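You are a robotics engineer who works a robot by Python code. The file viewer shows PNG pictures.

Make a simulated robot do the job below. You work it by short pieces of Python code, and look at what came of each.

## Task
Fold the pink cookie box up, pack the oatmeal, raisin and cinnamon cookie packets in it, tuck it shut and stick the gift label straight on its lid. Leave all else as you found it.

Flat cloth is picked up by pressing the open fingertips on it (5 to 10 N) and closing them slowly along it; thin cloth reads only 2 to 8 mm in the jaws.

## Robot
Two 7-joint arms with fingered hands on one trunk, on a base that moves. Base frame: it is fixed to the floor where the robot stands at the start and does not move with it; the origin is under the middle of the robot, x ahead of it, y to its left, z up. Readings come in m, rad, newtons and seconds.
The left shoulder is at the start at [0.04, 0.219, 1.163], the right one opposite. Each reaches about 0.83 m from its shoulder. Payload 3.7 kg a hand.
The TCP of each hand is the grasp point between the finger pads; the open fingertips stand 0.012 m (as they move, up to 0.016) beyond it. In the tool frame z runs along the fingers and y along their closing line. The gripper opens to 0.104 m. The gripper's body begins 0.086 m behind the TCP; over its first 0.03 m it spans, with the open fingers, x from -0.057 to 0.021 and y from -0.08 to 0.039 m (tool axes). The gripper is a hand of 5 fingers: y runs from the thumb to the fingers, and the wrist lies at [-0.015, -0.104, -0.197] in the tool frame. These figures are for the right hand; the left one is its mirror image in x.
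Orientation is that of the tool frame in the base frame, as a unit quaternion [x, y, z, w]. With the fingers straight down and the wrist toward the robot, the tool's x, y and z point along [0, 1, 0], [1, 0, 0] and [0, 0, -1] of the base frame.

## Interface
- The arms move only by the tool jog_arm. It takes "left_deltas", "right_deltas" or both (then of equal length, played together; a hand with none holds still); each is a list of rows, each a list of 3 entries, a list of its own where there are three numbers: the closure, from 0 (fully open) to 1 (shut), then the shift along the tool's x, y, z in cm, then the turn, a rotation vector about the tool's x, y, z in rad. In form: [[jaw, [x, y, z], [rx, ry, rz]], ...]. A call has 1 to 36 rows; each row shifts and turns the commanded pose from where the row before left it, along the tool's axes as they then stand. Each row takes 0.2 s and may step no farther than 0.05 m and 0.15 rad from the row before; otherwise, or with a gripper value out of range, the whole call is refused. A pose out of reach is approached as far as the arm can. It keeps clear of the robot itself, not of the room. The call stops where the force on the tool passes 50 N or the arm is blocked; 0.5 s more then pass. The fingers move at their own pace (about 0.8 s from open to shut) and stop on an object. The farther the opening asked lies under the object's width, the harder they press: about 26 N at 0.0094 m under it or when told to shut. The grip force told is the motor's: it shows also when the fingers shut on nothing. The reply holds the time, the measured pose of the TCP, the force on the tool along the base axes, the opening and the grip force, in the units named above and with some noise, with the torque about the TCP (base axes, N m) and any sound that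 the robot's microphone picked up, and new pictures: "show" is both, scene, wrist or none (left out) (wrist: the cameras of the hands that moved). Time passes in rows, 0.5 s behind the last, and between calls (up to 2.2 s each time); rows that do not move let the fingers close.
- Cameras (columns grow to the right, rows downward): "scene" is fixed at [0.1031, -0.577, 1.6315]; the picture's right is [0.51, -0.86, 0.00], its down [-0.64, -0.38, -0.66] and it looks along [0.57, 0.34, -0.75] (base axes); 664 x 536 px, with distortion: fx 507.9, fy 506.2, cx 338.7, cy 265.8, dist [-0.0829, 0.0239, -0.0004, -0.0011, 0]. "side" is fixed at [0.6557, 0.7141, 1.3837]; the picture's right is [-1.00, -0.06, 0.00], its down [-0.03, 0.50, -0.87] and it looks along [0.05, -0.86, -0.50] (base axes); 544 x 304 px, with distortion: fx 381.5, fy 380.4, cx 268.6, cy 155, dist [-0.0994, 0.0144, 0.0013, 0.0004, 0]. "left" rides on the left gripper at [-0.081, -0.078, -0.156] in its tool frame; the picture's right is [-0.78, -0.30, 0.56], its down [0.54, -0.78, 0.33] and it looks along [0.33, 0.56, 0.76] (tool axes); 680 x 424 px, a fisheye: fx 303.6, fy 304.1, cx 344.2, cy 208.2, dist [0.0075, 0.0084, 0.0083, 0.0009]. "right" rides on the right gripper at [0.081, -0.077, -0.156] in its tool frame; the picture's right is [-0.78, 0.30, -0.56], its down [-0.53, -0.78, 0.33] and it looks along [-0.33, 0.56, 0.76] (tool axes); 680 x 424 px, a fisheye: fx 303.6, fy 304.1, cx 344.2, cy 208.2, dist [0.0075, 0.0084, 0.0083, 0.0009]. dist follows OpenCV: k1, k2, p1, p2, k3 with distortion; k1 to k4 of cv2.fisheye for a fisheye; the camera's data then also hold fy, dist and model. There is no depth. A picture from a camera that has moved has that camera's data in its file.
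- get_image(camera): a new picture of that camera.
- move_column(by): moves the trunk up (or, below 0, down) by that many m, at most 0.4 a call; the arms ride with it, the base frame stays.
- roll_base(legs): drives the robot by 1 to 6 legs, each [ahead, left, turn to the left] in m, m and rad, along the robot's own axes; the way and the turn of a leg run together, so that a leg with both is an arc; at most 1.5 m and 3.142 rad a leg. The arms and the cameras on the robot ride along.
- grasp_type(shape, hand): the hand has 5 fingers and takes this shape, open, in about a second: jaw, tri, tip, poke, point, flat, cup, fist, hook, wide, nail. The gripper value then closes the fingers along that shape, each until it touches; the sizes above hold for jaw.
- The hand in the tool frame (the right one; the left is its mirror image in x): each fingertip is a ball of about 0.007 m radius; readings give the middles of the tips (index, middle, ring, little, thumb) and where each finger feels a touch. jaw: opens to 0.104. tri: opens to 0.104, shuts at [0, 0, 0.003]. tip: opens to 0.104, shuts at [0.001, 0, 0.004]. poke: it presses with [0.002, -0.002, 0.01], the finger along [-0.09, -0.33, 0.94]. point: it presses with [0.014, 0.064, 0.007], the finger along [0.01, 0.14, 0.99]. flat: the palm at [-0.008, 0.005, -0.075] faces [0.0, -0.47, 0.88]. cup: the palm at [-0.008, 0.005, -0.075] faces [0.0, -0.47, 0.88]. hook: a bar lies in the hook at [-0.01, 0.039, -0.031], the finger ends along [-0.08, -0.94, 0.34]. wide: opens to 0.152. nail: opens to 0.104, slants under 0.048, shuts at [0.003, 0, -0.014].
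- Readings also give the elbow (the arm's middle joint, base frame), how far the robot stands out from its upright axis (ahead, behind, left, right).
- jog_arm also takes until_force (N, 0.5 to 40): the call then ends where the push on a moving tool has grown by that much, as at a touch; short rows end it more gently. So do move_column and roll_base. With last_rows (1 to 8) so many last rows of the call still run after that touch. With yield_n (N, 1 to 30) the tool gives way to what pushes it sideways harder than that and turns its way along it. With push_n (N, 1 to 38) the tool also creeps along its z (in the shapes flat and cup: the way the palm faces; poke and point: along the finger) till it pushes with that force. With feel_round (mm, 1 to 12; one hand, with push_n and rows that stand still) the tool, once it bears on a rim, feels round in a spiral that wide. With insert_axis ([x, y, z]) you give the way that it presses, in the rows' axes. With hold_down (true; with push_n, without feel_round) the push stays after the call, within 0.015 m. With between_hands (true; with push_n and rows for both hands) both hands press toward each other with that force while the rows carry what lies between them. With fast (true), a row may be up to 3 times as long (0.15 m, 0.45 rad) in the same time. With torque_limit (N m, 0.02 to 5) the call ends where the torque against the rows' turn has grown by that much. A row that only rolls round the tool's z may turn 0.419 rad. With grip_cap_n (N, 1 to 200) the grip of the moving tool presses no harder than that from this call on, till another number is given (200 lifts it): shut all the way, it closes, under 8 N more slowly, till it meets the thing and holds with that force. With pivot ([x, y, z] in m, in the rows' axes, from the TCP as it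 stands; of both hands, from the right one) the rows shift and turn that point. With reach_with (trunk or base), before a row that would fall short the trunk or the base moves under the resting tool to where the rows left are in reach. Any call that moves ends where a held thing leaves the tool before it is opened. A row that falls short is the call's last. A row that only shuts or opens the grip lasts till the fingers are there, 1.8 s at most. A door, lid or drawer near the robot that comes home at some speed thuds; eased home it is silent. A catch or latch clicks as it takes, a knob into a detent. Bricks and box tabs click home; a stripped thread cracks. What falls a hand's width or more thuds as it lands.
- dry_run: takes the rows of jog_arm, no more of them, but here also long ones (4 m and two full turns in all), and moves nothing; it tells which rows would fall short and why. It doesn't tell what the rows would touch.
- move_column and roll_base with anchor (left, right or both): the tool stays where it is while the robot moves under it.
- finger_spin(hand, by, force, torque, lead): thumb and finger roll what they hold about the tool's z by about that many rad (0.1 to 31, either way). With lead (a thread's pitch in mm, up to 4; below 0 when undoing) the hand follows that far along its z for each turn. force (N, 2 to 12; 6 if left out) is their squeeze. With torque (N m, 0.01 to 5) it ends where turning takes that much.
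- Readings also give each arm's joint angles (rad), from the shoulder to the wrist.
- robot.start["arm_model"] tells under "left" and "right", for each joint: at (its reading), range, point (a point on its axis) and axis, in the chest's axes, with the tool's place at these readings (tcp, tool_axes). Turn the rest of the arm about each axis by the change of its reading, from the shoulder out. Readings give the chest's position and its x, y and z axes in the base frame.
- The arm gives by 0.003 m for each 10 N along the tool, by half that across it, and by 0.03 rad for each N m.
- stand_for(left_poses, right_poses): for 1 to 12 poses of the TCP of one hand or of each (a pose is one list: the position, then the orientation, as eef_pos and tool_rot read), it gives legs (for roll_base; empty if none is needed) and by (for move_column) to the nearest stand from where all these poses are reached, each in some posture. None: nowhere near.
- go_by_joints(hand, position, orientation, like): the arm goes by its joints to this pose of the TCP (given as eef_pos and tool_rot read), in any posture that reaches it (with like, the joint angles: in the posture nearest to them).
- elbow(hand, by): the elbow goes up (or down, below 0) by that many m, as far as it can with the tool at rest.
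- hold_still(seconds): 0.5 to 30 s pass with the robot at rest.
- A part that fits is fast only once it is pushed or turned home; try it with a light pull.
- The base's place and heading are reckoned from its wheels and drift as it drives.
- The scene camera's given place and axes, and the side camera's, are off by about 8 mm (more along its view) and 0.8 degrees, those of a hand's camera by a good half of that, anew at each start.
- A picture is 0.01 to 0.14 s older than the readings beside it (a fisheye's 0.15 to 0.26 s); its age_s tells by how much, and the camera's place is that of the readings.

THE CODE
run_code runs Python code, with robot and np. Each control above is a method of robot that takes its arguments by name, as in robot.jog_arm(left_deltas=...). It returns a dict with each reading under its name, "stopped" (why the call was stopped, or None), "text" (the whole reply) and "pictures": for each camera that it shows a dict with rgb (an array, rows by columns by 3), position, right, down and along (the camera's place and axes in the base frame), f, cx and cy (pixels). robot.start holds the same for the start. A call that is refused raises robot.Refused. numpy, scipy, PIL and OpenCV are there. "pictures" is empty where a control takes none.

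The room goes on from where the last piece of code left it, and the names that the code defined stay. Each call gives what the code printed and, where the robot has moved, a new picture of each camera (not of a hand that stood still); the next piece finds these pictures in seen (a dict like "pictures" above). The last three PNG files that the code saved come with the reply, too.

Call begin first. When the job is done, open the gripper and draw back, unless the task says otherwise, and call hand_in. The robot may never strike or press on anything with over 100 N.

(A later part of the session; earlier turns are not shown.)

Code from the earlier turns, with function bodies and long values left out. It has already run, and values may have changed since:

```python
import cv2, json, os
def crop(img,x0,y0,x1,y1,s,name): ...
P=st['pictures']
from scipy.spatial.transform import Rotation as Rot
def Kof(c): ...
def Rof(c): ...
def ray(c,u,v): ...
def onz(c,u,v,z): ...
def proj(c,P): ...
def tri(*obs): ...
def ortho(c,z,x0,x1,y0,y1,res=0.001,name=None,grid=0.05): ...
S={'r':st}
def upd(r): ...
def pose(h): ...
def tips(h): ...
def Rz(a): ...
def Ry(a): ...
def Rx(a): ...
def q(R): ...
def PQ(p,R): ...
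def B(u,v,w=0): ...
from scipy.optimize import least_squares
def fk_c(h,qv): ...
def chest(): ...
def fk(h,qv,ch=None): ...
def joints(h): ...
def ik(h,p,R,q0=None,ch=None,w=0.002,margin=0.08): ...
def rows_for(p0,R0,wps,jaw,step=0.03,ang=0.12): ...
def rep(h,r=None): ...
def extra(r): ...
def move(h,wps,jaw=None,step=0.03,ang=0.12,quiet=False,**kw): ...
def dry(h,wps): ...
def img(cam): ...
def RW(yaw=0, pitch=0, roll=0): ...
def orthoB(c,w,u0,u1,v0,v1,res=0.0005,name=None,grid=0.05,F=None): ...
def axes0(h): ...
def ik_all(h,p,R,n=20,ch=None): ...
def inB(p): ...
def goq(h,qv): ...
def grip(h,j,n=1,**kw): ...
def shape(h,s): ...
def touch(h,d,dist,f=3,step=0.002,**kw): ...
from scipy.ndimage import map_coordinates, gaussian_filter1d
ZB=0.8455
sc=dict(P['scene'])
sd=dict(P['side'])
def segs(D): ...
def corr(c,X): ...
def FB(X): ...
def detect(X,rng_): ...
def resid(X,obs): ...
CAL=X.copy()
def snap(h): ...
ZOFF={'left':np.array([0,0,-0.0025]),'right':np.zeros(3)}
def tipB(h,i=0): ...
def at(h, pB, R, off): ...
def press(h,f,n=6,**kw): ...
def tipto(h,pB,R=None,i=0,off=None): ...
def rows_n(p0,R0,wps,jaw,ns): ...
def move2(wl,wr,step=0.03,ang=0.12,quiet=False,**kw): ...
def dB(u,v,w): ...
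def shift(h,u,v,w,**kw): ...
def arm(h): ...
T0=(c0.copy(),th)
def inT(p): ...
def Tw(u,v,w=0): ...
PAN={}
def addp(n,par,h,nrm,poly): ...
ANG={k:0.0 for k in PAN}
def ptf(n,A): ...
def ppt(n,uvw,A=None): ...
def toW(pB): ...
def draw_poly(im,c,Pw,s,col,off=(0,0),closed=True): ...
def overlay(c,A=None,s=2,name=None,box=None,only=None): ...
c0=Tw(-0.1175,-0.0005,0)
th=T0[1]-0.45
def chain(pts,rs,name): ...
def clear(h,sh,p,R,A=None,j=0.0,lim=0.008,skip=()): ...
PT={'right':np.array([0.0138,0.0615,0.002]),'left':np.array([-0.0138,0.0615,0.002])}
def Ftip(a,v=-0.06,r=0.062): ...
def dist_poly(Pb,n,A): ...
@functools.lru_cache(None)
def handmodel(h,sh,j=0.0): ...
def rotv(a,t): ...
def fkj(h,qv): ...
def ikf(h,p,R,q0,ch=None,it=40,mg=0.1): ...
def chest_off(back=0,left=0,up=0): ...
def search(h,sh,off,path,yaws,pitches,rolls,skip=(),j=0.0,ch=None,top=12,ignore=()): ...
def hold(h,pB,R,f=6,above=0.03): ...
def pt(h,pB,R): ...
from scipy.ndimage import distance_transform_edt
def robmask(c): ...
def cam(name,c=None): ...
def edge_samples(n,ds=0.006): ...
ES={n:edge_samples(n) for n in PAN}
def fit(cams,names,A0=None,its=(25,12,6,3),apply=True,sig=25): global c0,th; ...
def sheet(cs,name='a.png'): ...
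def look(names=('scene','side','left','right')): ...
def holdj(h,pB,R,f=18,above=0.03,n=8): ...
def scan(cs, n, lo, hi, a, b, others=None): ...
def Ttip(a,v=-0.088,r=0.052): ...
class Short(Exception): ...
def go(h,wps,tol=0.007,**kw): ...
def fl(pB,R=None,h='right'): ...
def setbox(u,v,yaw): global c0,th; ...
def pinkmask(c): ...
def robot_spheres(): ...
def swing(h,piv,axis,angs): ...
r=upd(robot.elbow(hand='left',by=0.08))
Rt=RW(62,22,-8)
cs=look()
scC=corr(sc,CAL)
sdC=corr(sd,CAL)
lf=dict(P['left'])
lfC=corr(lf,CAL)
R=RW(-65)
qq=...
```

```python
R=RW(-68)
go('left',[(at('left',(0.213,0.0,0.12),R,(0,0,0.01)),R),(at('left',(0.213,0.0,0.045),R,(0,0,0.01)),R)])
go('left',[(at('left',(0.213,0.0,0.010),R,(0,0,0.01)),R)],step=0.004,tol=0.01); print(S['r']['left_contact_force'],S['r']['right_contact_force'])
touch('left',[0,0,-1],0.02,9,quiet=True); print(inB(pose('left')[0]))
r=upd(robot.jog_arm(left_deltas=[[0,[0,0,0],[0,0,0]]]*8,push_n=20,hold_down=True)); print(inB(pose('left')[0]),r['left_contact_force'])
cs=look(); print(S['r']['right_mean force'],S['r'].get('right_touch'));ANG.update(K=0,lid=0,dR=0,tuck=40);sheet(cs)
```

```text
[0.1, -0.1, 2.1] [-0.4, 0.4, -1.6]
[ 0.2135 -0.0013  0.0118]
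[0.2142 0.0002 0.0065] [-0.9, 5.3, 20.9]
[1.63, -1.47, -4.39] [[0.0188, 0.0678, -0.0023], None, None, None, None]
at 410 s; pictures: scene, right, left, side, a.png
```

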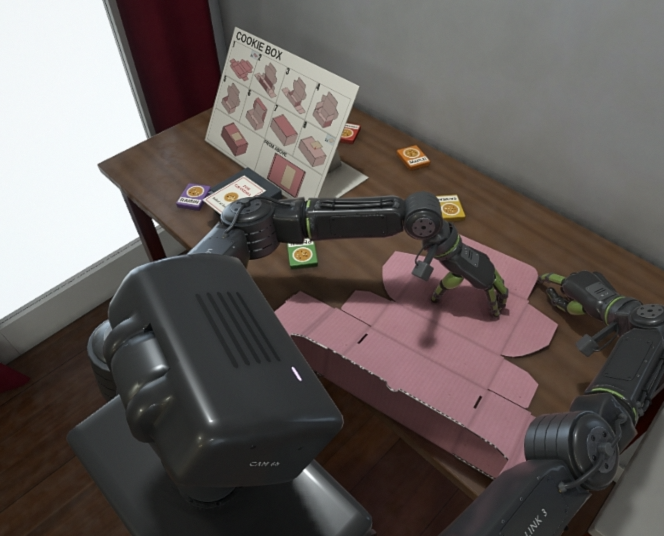

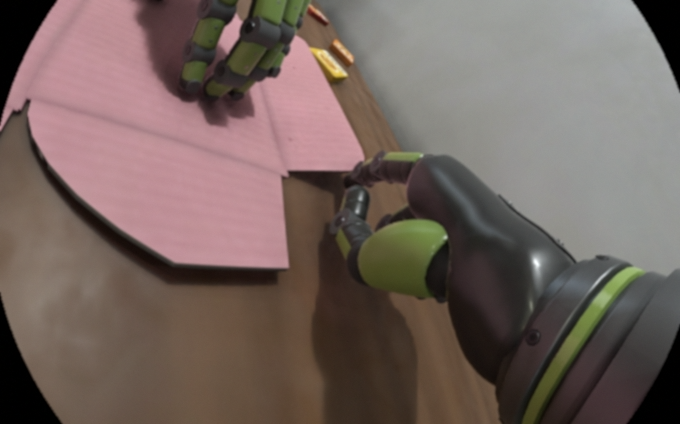

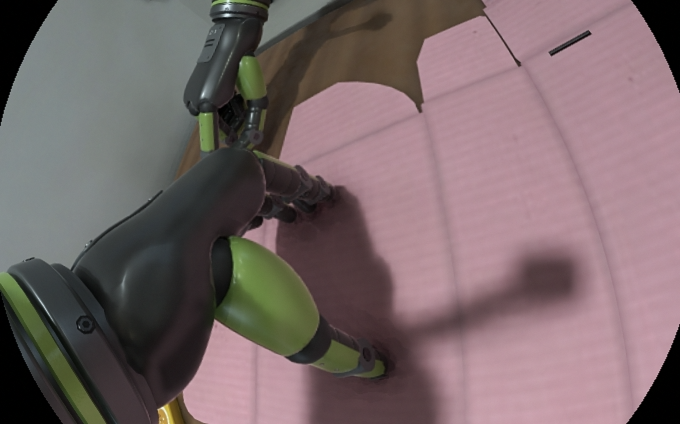

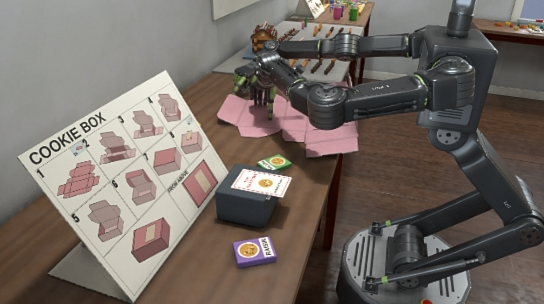

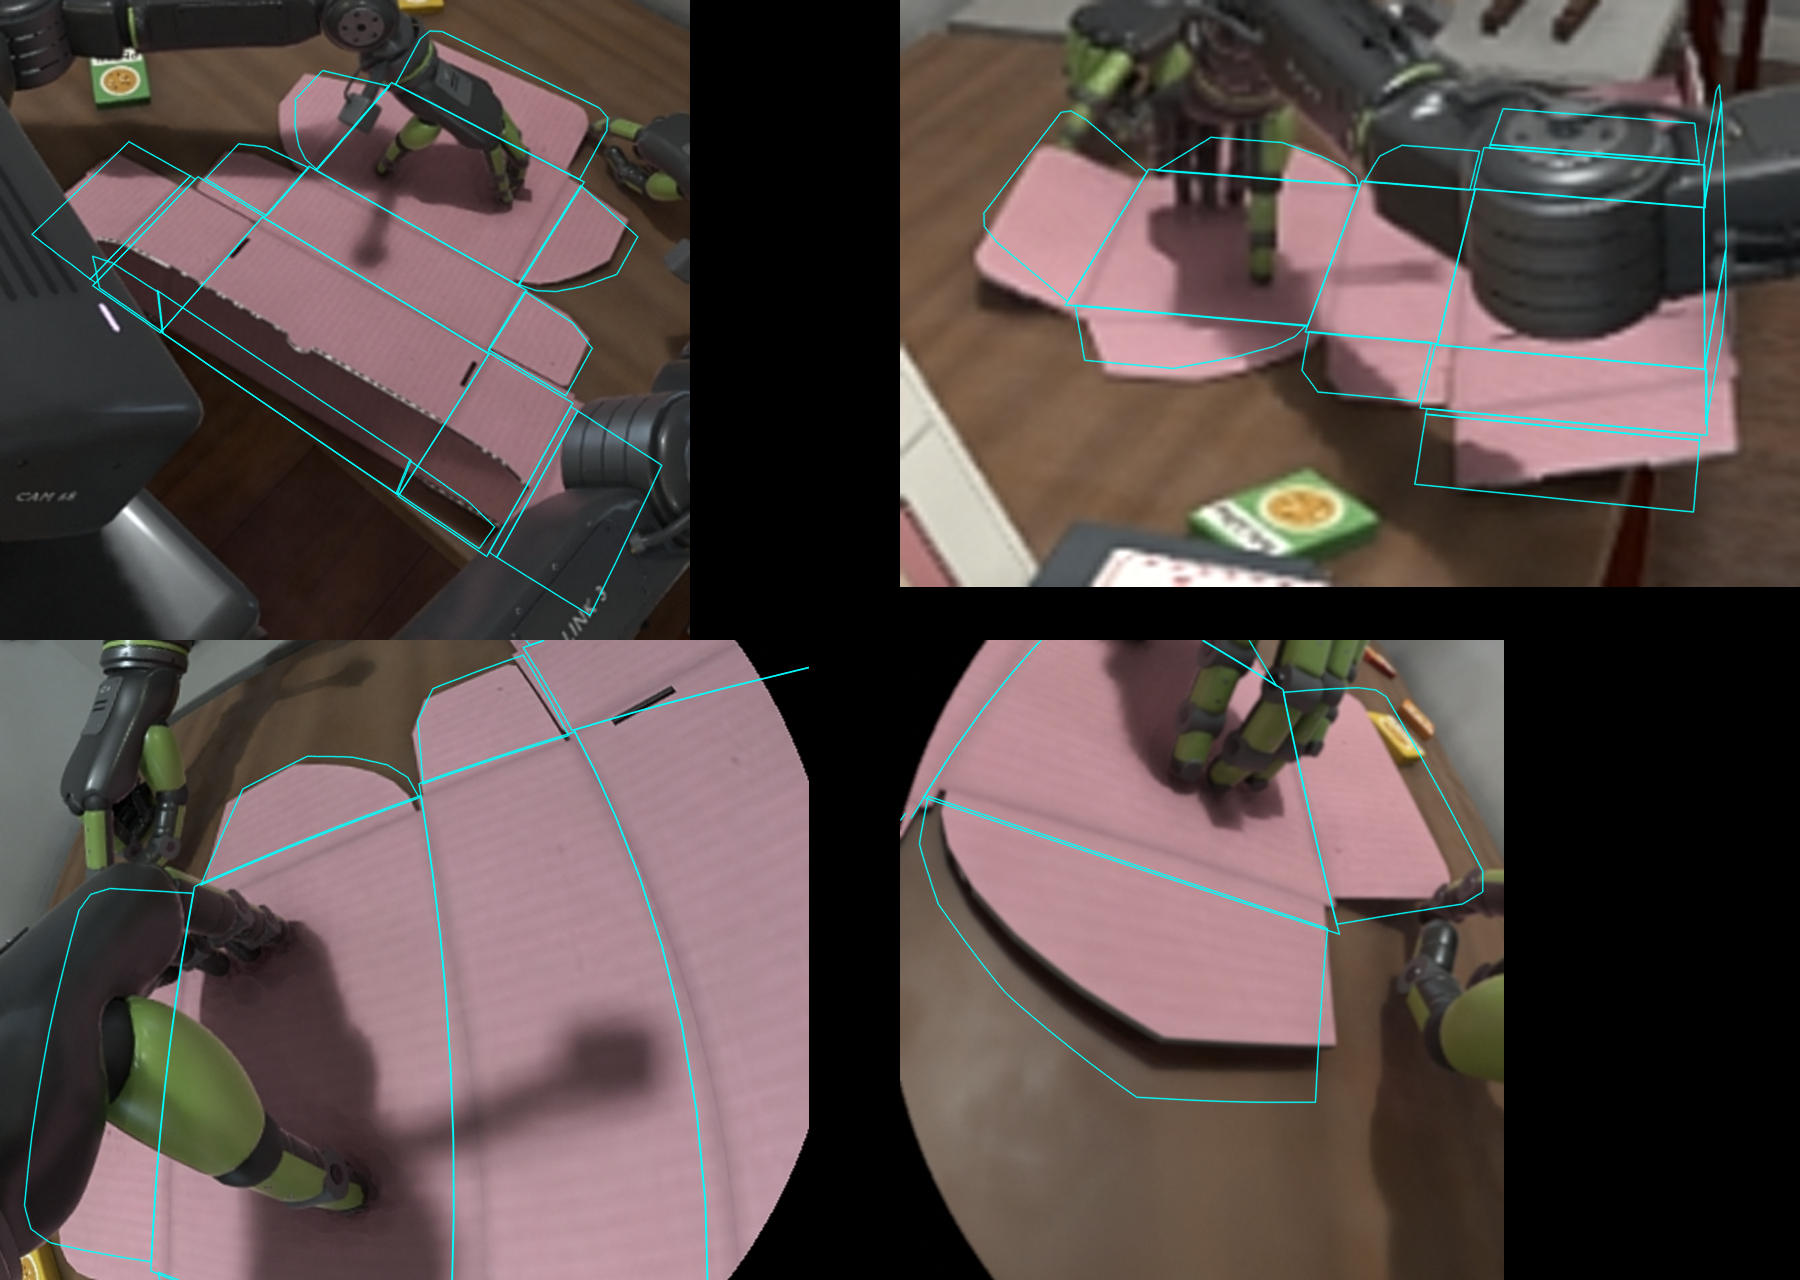

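```python
def fit(cams,names,A0=None,its=(12,6,3),apply=True,sig=10,use=None):
    global c0,th
    A=dict(A0 or ANG); x=np.array([0.0 if n in('u','v','yaw') else A[n] for n in names]); x0=x.copy(); Rb=Rz(th);cb=c0.copy()
    sg=np.array([3.0 if n=='yaw' else sig for n in names])
    def world(x):
        d=dict(zip(names,x));AA={**A,**d};Rr=Rb@Rz(d.get('yaw',0));cc=cb+Rb@np.array([d.get('u',0),d.get('v',0),0])/1000
        return {n:cc+ppt(n,ES[n],AA)@Rr.T for n in ES}
    dat=[]
    for c in cams:
        m=pinkmask(c); sdf=np.where(m,-distance_transform_edt(m)+0.5,distance_transform_edt(~m)-0.5); dat.append((cv2.GaussianBlur(sdf,(0,0),0.8),robmask(c)))
    for lim0 in its:
        W=world(x);sels=[]
        for c,(sdf,rm) in zip(cams,dat):
            lim=lim0*{'scene':1,'side':0.5}.get(c['hand'],2)+0.5
            H,Wd=sdf.shape;mm=np.zeros((H*2,Wd*2),np.uint8);uvs={n:proj(c,W[n]) for n in PAN}
            for n in PAN:
                if ((W[n]-c['position'])@c['along']).min()>-0.02: cv2.fillPoly(mm,[np.round(np.clip(uvs[n],-3000,3000)*2+0.5).astype(np.int32)],1)
            mm=cv2.morphologyEx(mm,cv2.MORPH_CLOSE,np.ones((11,11)));er=cv2.erode(mm,np.ones((5,5)));sel={}
            for n in PAN:
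                uv=uvs[n];ok=(uv[:,0]>3)&(uv[:,0]<Wd-4)&(uv[:,1]>3)&(uv[:,1]<H-4);i=np.round(np.clip(uv,0,[Wd-1,H-1])).astype(int);i2=np.round(np.clip(uv,0,[Wd-1,H-1])*2+0.5).astype(int).clip(0,[2*Wd-1,2*H-1])
                ok&=(er[i2[:,1],i2[:,0]]==0)&~rm[i[:,1],i[:,0]]&(abs(sdf[i[:,1],i[:,0]])<lim)&(use is None or n in use); sel[n]=ok
            sels.append(sel)
        def f(x):
            W=world(x);out=[]
            for c,(sdf,rm),sel in zip(cams,dat,sels):
                Pp=np.vstack([W[n][sel[n]] for n in PAN])
                if len(Pp)==0: continue
                uv=proj(c,Pp); out.append(map_coordinates(sdf,[uv[:,1],uv[:,0]],order=1,mode='nearest')*(1 if c['model']!='fisheye' else 0.4))
            return np.r_[np.concatenate(out),(x-x0)/sg*2]
        s=least_squares(f,x,loss='cauchy',f_scale=max(1.0,lim0/5),x_scale=1.0,max_nfev=15,jac=lambda x:np.stack([(f(x+0.3*e)-f(x-0.3*e))/0.6 for e in np.eye(len(x))],1)); x=s.x
    d={k:float(v) for k,v in zip(names,x)}; sdv=np.sqrt(np.diag(np.linalg.inv(s.jac.T@s.jac+1e-6*np.eye(len(x)))))
    print('fit',' '.join('%s=%.1f(%.1f)'%(k,v,e) for (k,v),e in zip(d.items(),sdv)),'n',len(s.fun),'med',round(float(np.median(abs(s.fun))),2))
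    if apply:
        c0=cb+Rb@np.array([d.get('u',0),d.get('v',0),0])/1000; th=th+d.get('yaw',0); ANG.update(A); ANG.update({k:v for k,v in d.items() if k in PAN})
        print('box in table frame',inT(c0).round(4),round(th-T0[1],2))
LIDP=('K','lid','tuck','dL','dR','eKL','eKR')
ANG['tuck']=18
fit(cs,['u','v','yaw','tuck'],use=LIDP,its=(14,8,4,3)); print(tipB('right'));sheet(cs)
```

```text
fit u=-3.9(0.3) v=-3.4(0.5) yaw=3.6(0.1) tuck=20.8(0.5) n 330 med 0.28
box in table frame [-0.109   0.0049  0.    ] 10.31
[ 0.3536 -0.1093  0.0107]
at 410 s; pictures: a.png
```

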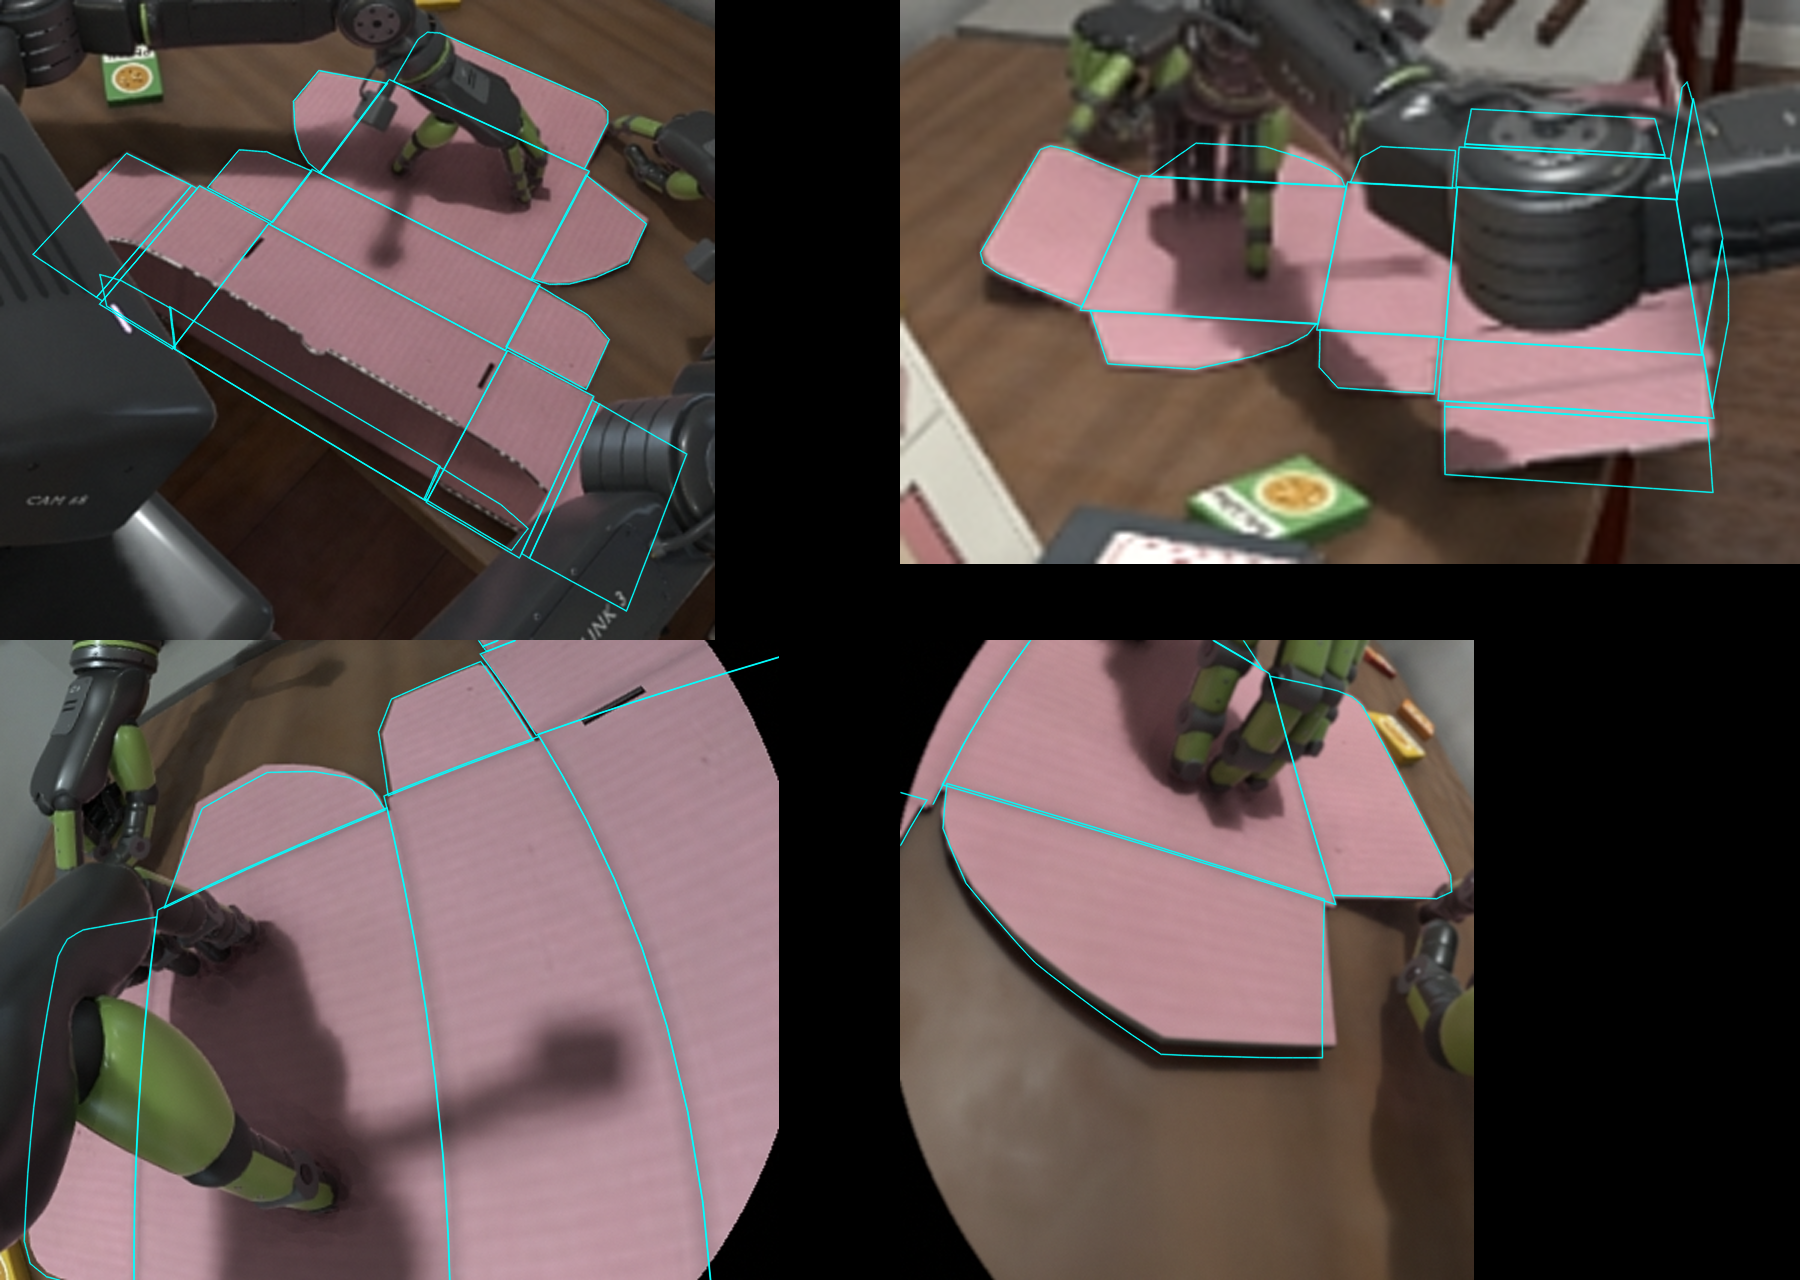

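```python
ANG['dR']=5
Rt=pose('right')[1]
def Ttip(a,v=-0.088,r=0.052,off=0.0095): return ppt('tuck',(0.303+r,v,-off),{**ANG,'tuck':a})
go('right',[pt('right',Ttip(a,-0.108+0.008*(a-22)/33,0.051),Rt) for a in np.arange(25,56,5)],step=0.004)
cs=look(); print(S['r']['right_mean force'],S['r'].get('right_touch'),tipB('right')); fit(cs,['u','v','yaw','tuck'],A0={**ANG,'tuck':55},use=LIDP,sig=6)
go('right',[pt('right',Ttip(a,-0.100,0.052),Rt) for a in (45,35,27)]+[pt('right',Ttip(24,-0.086,0.053),Rt)],step=0.005)
cs=look(); print(S['r']['right_mean force'],S['r'].get('right_touch'),tipB('right')); fit(cs,['u','v','yaw','tuck'],A0={**ANG,'tuck':40},use=LIDP,sig=6);sheet(cs)
```

```text
[2.91, -10.0, -2.9] [[0.0186, 0.0663, -0.0022], None, None, None, None] [ 0.3399 -0.1052  0.0397]
fit u=-2.6(0.3) v=-1.7(0.5) yaw=0.7(0.1) tuck=49.9(1.1) n 345 med 0.41
box in table frame [-0.1113  0.0027  0.    ] 10.96
[7.93, -10.88, 4.94] [[0.0178, 0.06, -0.0146], None, None, None, None] [ 0.3597 -0.0897  0.0214]
fit u=-5.8(0.3) v=-5.8(0.5) yaw=2.6(0.1) tuck=36.8(0.7) n 314 med 0.23
box in table frame [-0.1158 -0.0041  0.    ] 13.59
at 423 s; pictures: scene, right, left, side, a.png
```

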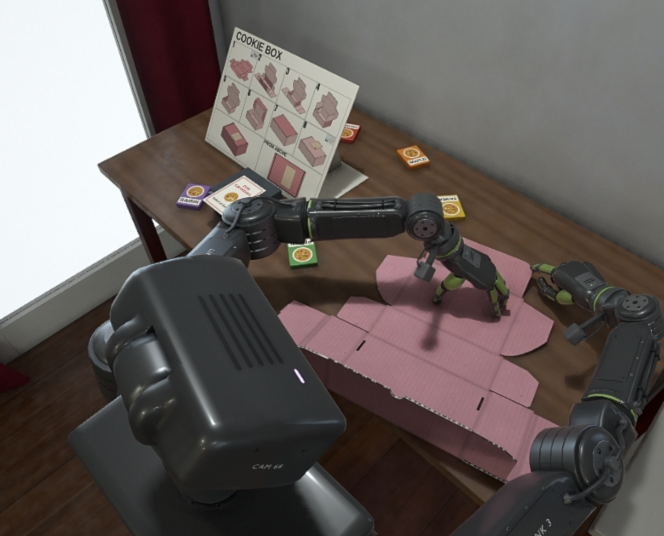

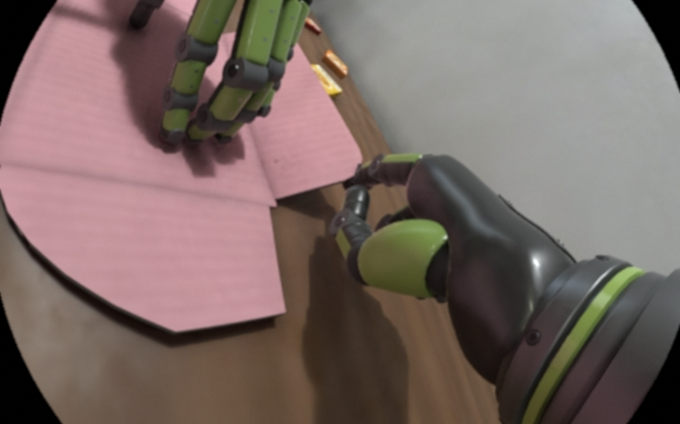

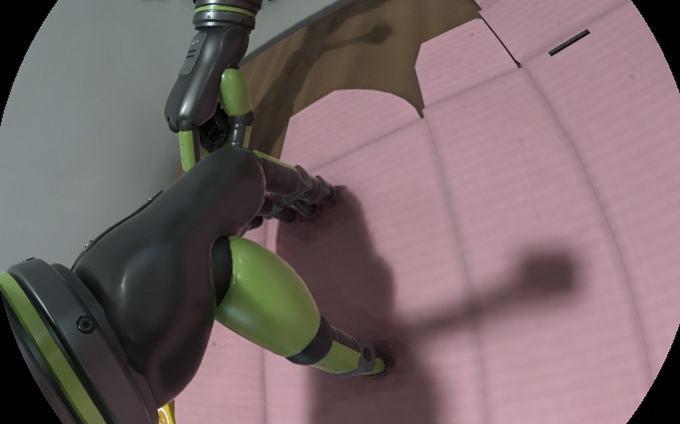

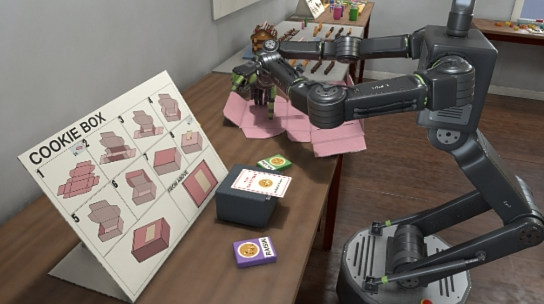

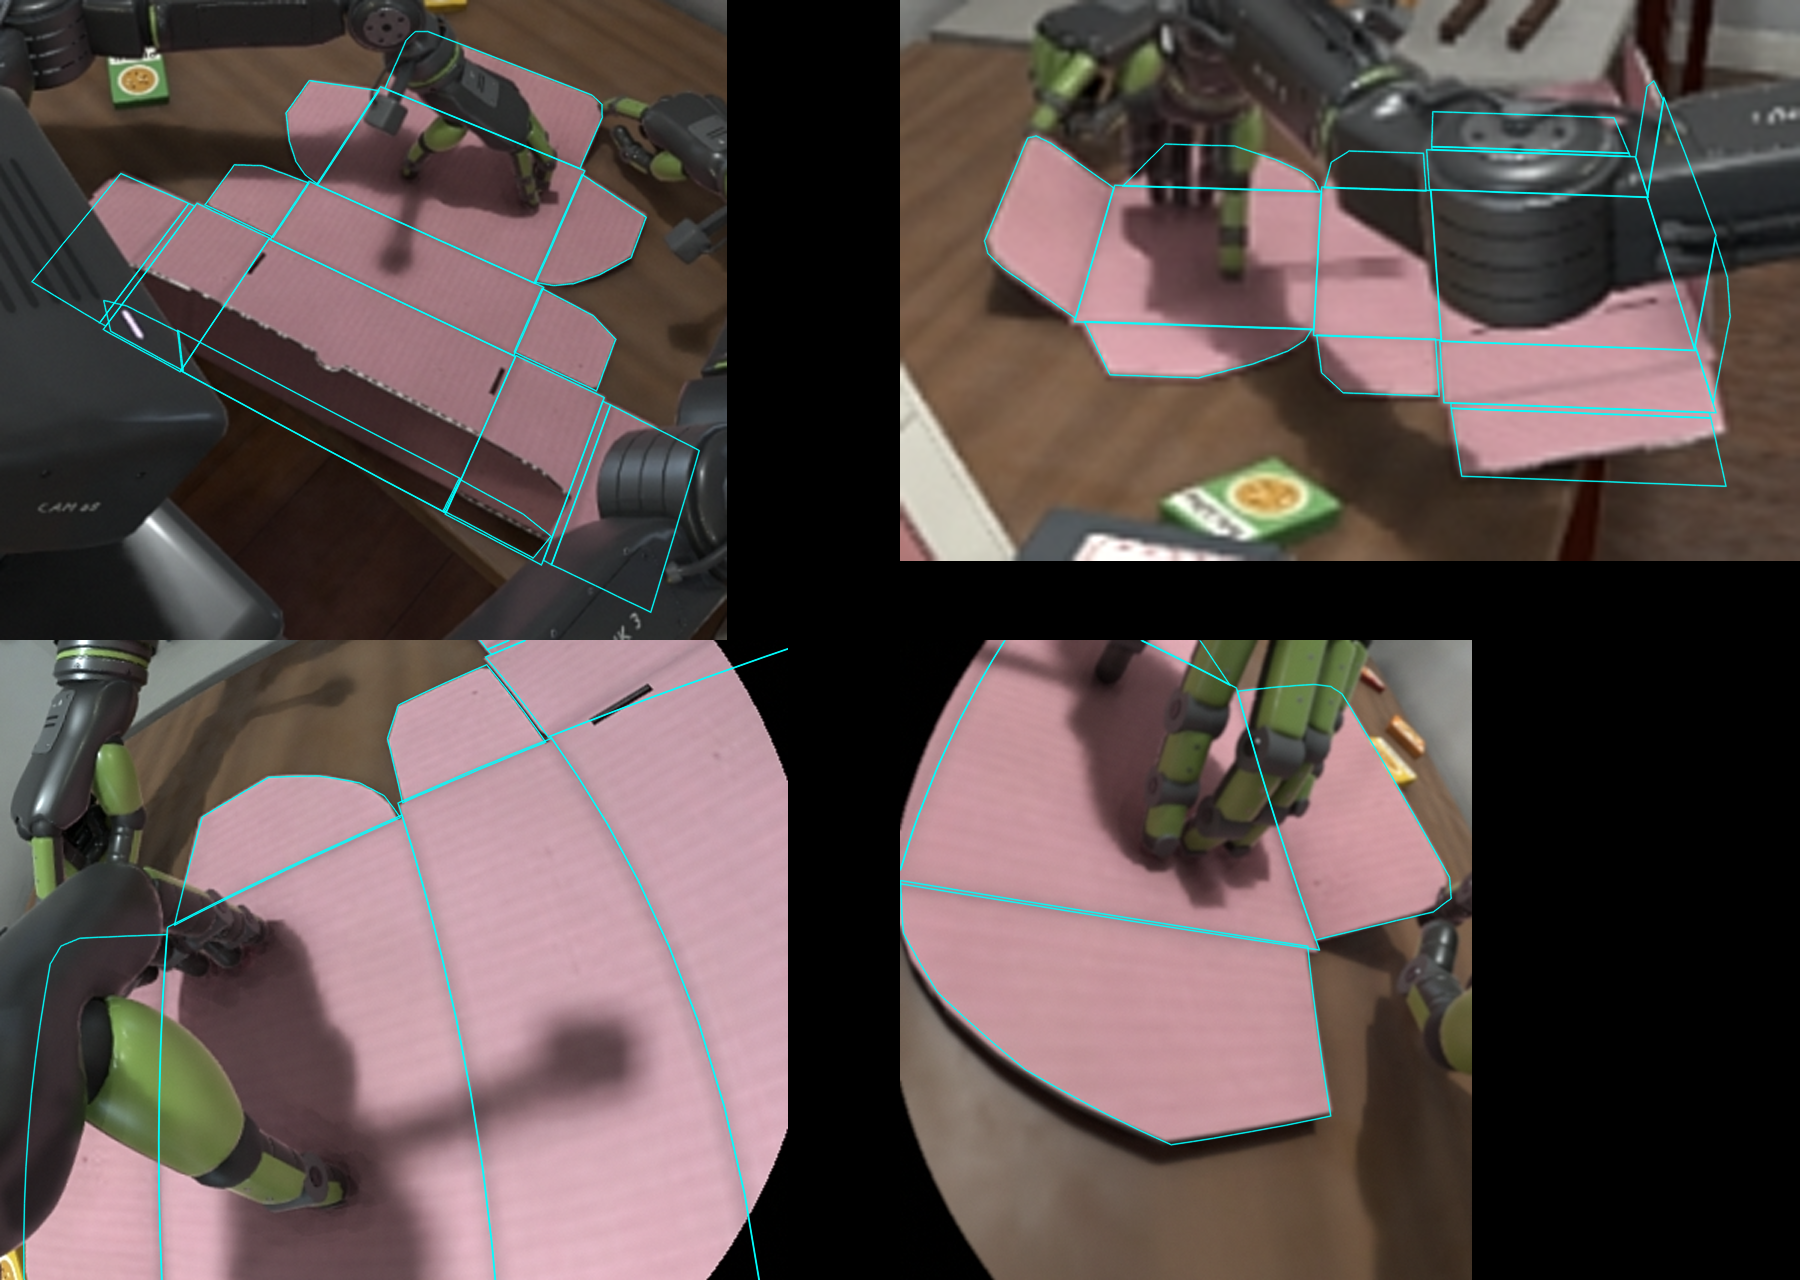

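```python
def FB_(h):
    r=upd(robot.hold_still(seconds=0.6)); return Rz(th).T@np.array(r[h+'_mean force'])
print(FB_('right'))
for k in range(4):
    f=FB_('right'); print(f.round(1),tipB('right'),S['r'].get('right_touch'))
    if np.linalg.norm(f)<5: break
    d=f/np.linalg.norm(f)*0.003; move('right',[(pose('right')[0]+dB(*d),None)],quiet=True,step=0.002)
def arc_step(h,ptB,piv,axis,da,extra_=(0,0,0),step=0.005):
    # translate the hand so that the box-frame point ptB turns about the axis
    p,R=pose(h); n=max(1,int(abs(da)/5)); wp=[]
    for k in range(1,n+1):
        Q=Rot.from_rotvec(np.array(axis,float)*np.radians(da*k/n)).as_matrix(); d=np.array(piv)+Q@(ptB-np.array(piv))-ptB+np.array(extra_)*k/n
        wp.append((p+dB(*d),None))
    return go(h,wp,step=step,tol=0.01)
def toolB(h,off): p,R=pose(h); return inB(p+R@np.array(off)-ZOFF[h])
for k in range(4):
    ax=toolB('right',(0.013,0.057,-0.011)); f=FB_('right')
    arc_step('right',ax,(0.303,0,0),(0,-1,0),15,(0,np.clip(f[1]*0.0006,-0.003,0.002) if abs(f[1])>2.5 else 0,0))
    f=FB_('right'); ax=toolB('right',(0.013,0.057,-0.011)); print(f.round(1),ax,np.degrees(np.arctan2(ax[2],ax[0]-0.303)).round(1),S['r'].get('right_touch'))
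    if np.linalg.norm(f)>10 or np.degrees(np.arctan2(ax[2],ax[0]-0.303))>72: break
cs=look(); fit(cs,['u','v','yaw','tuck'],A0={**ANG,'tuck':np.degrees(np.arctan2(ax[2],ax[0]-0.303))+9},use=LIDP,sig=6);sheet(cs)
```

```text
[  6.8168 -12.5955   4.38  ]
[  7.3 -12.2   4.8] [ 0.3619 -0.0966  0.0245] [[0.0186, 0.0612, -0.0139], None, None, None, None]
[ 6.4 -9.9  4.3] [ 0.3616 -0.0969  0.0239] [[0.0188, 0.0618, -0.0144], None, None, None, None]
[ 4.  -8.   2.9] [ 0.3618 -0.098   0.0225] [[0.0201, 0.0621, -0.0149], None, None, None, None]
[ 2.4 -4.3  1.1] [ 0.3625 -0.0989  0.0226] [[0.0205, 0.0617, -0.0141], None, None, None, None]
[ 2.5 -0.9 -0.6] [ 0.3466 -0.108   0.0412] 43.4 [[0.0185, 0.0614, -0.01], None, None, None, None]
[ 3.6 -2.8 -1.2] [ 0.3353 -0.108   0.0504] 57.4 [[0.019, 0.062, -0.0071], None, None, None, None]
[ 3.6 -1.2  0. ] [ 0.3207 -0.1104  0.0586] 73.2 [[0.0198, 0.0619, -0.0039], None, None, None, None]
fit u=-0.2(0.3) v=0.1(0.4) yaw=0.1(0.1) tuck=74.3(0.8) n 321 med 0.28
box in table frame [-0.116  -0.0041  0.    ] 13.71
at 442 s; pictures: scene, right, side, a.png
```

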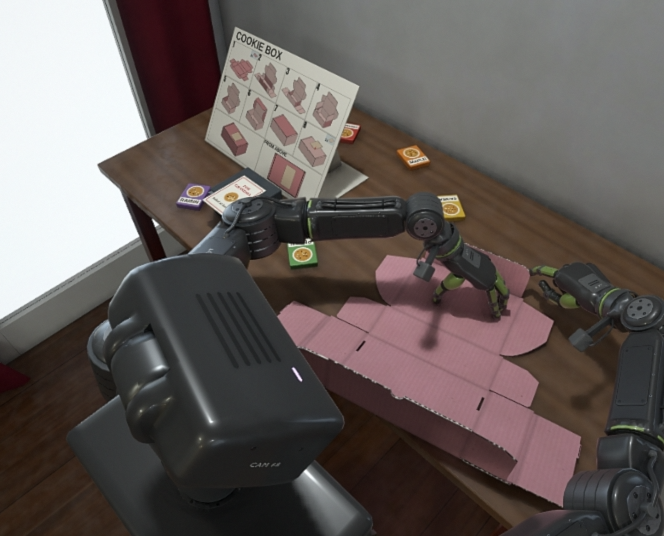

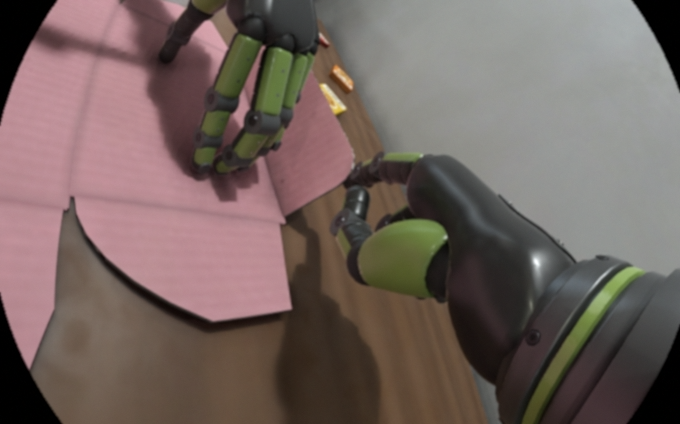

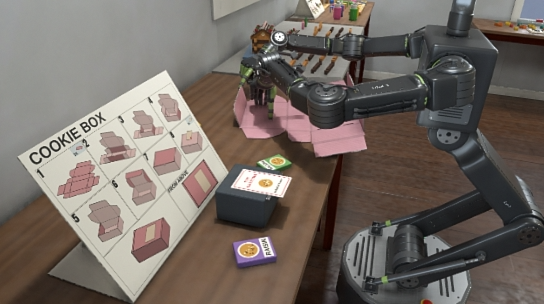

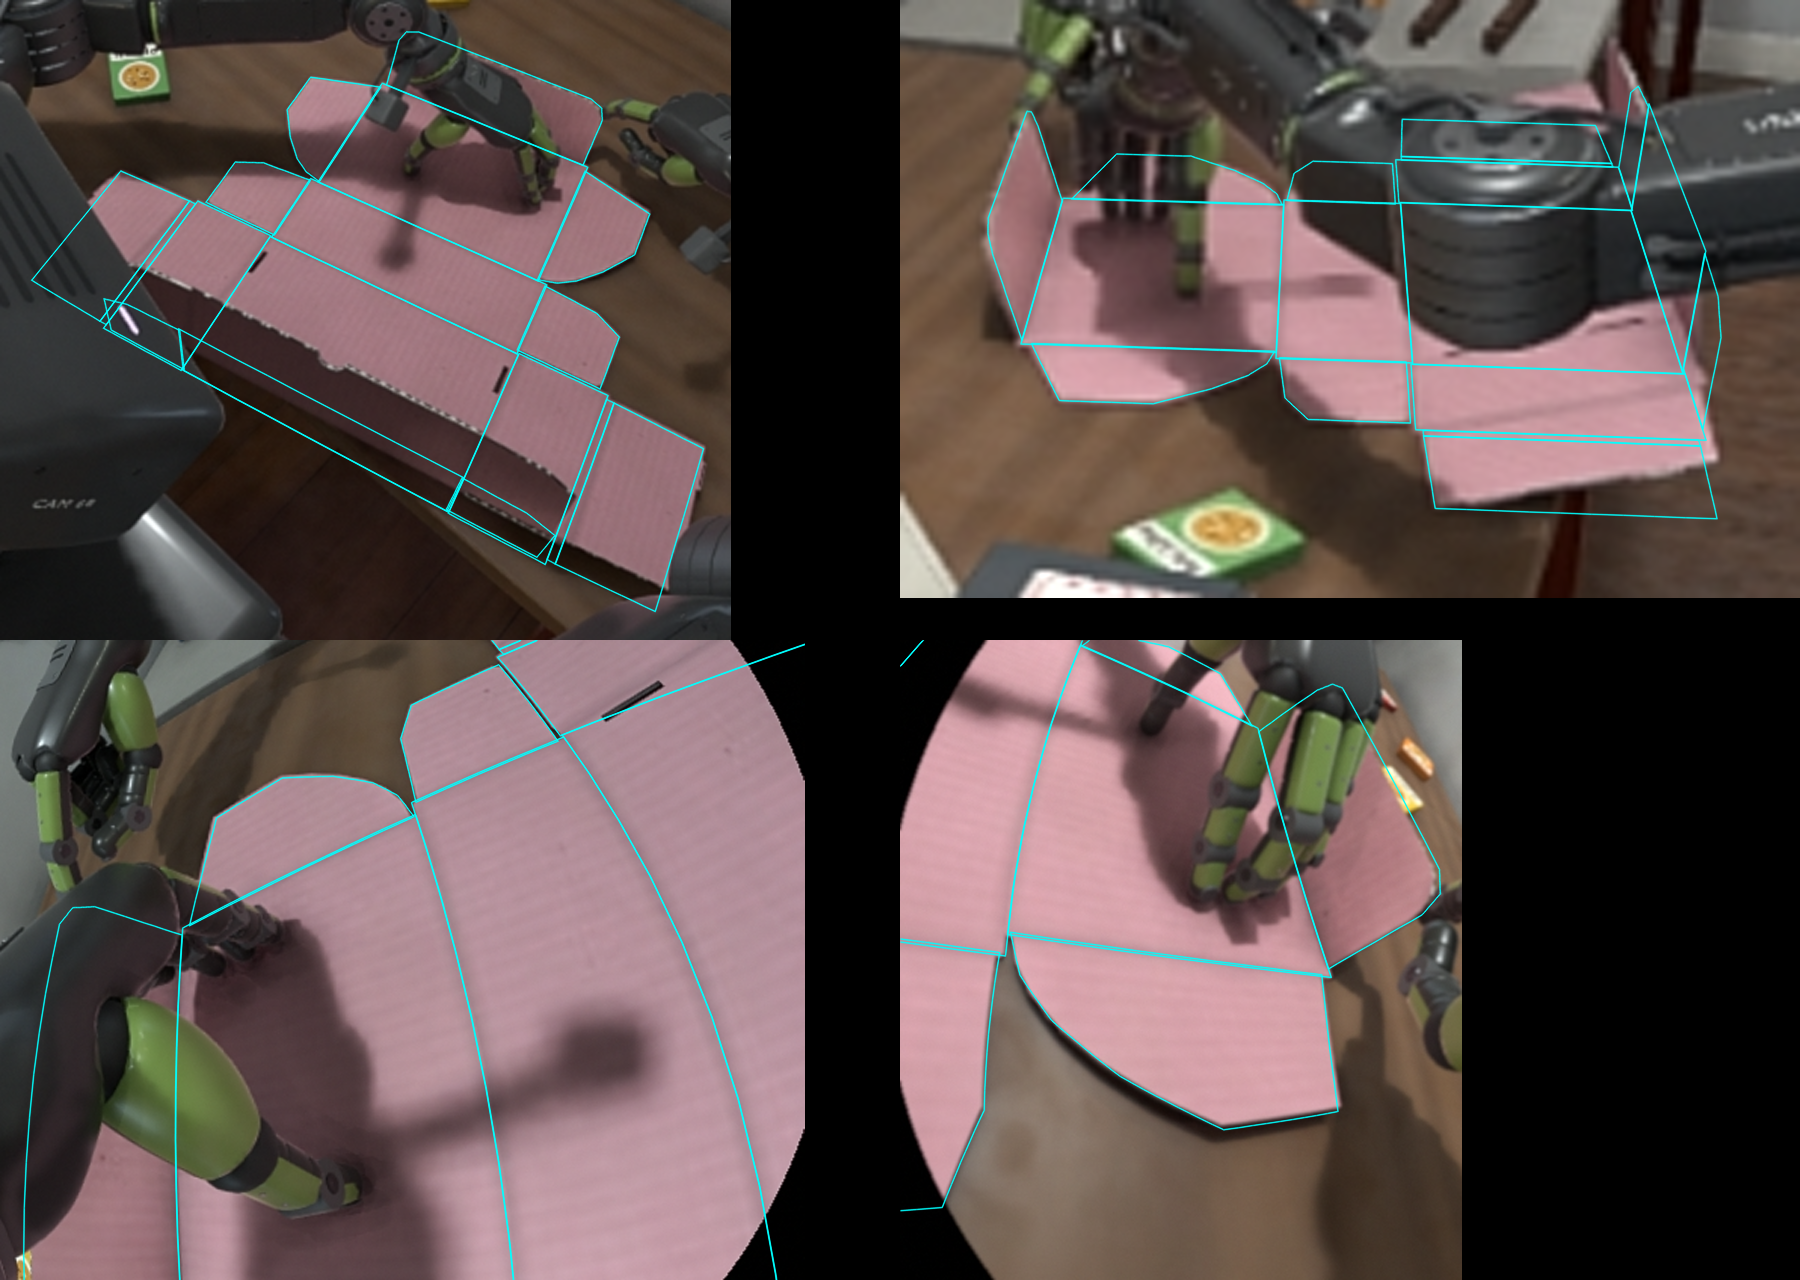

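```python
for k in range(2):
    ax=toolB('right',(0.013,0.057,-0.011))
    arc_step('right',ax,(0.303,0,0),(0,-1,0),12.5,(0,0.001,-0.001))
    f=FB_('right'); ax=toolB('right',(0.013,0.057,-0.011)); print(f.round(1),ax,np.degrees(np.arctan2(ax[2],ax[0]-0.303)).round(1),S['r'].get('right_touch'))
cs=look(); fit(cs,['tuck'],A0={**ANG,'tuck':97},use=LIDP,sig=10);sheet(cs,'b.png')
ax=toolB('right',(0.013,0.057,-0.011)); arc_step('right',ax,(0.303,0,0),(0,-1,0),-42,(0,-0.003,0))
cs=look(); print(S['r'].get('right_touch'));fit(cs,['u','v','yaw','tuck','dR'],A0={**ANG,'tuck':66},use=LIDP,sig=10);sheet(cs)
```

```text
[ 3.1 -1.3  0.5] [ 0.3068 -0.1101  0.0604] 86.4 [[0.0201, 0.0615, -0.0045], None, None, None, None]
[ 2.9 -2.   1.4] [ 0.2947 -0.1081  0.0599] 97.9 [[0.0184, 0.0596, -0.0043], None, None, None, None]
fit tuck=104.7(1.1) n 369 med 0.38
box in table frame [-0.116  -0.0041  0.    ] 13.71
None
fit u=-0.3(0.3) v=-0.0(0.4) yaw=-0.0(0.1) tuck=74.5(0.9) dR=7.0(0.5) n 316 med 0.28
box in table frame [-0.1163 -0.0042  0.    ] 13.68
at 457 s; pictures: scene, right, side, b.png, a.png
```

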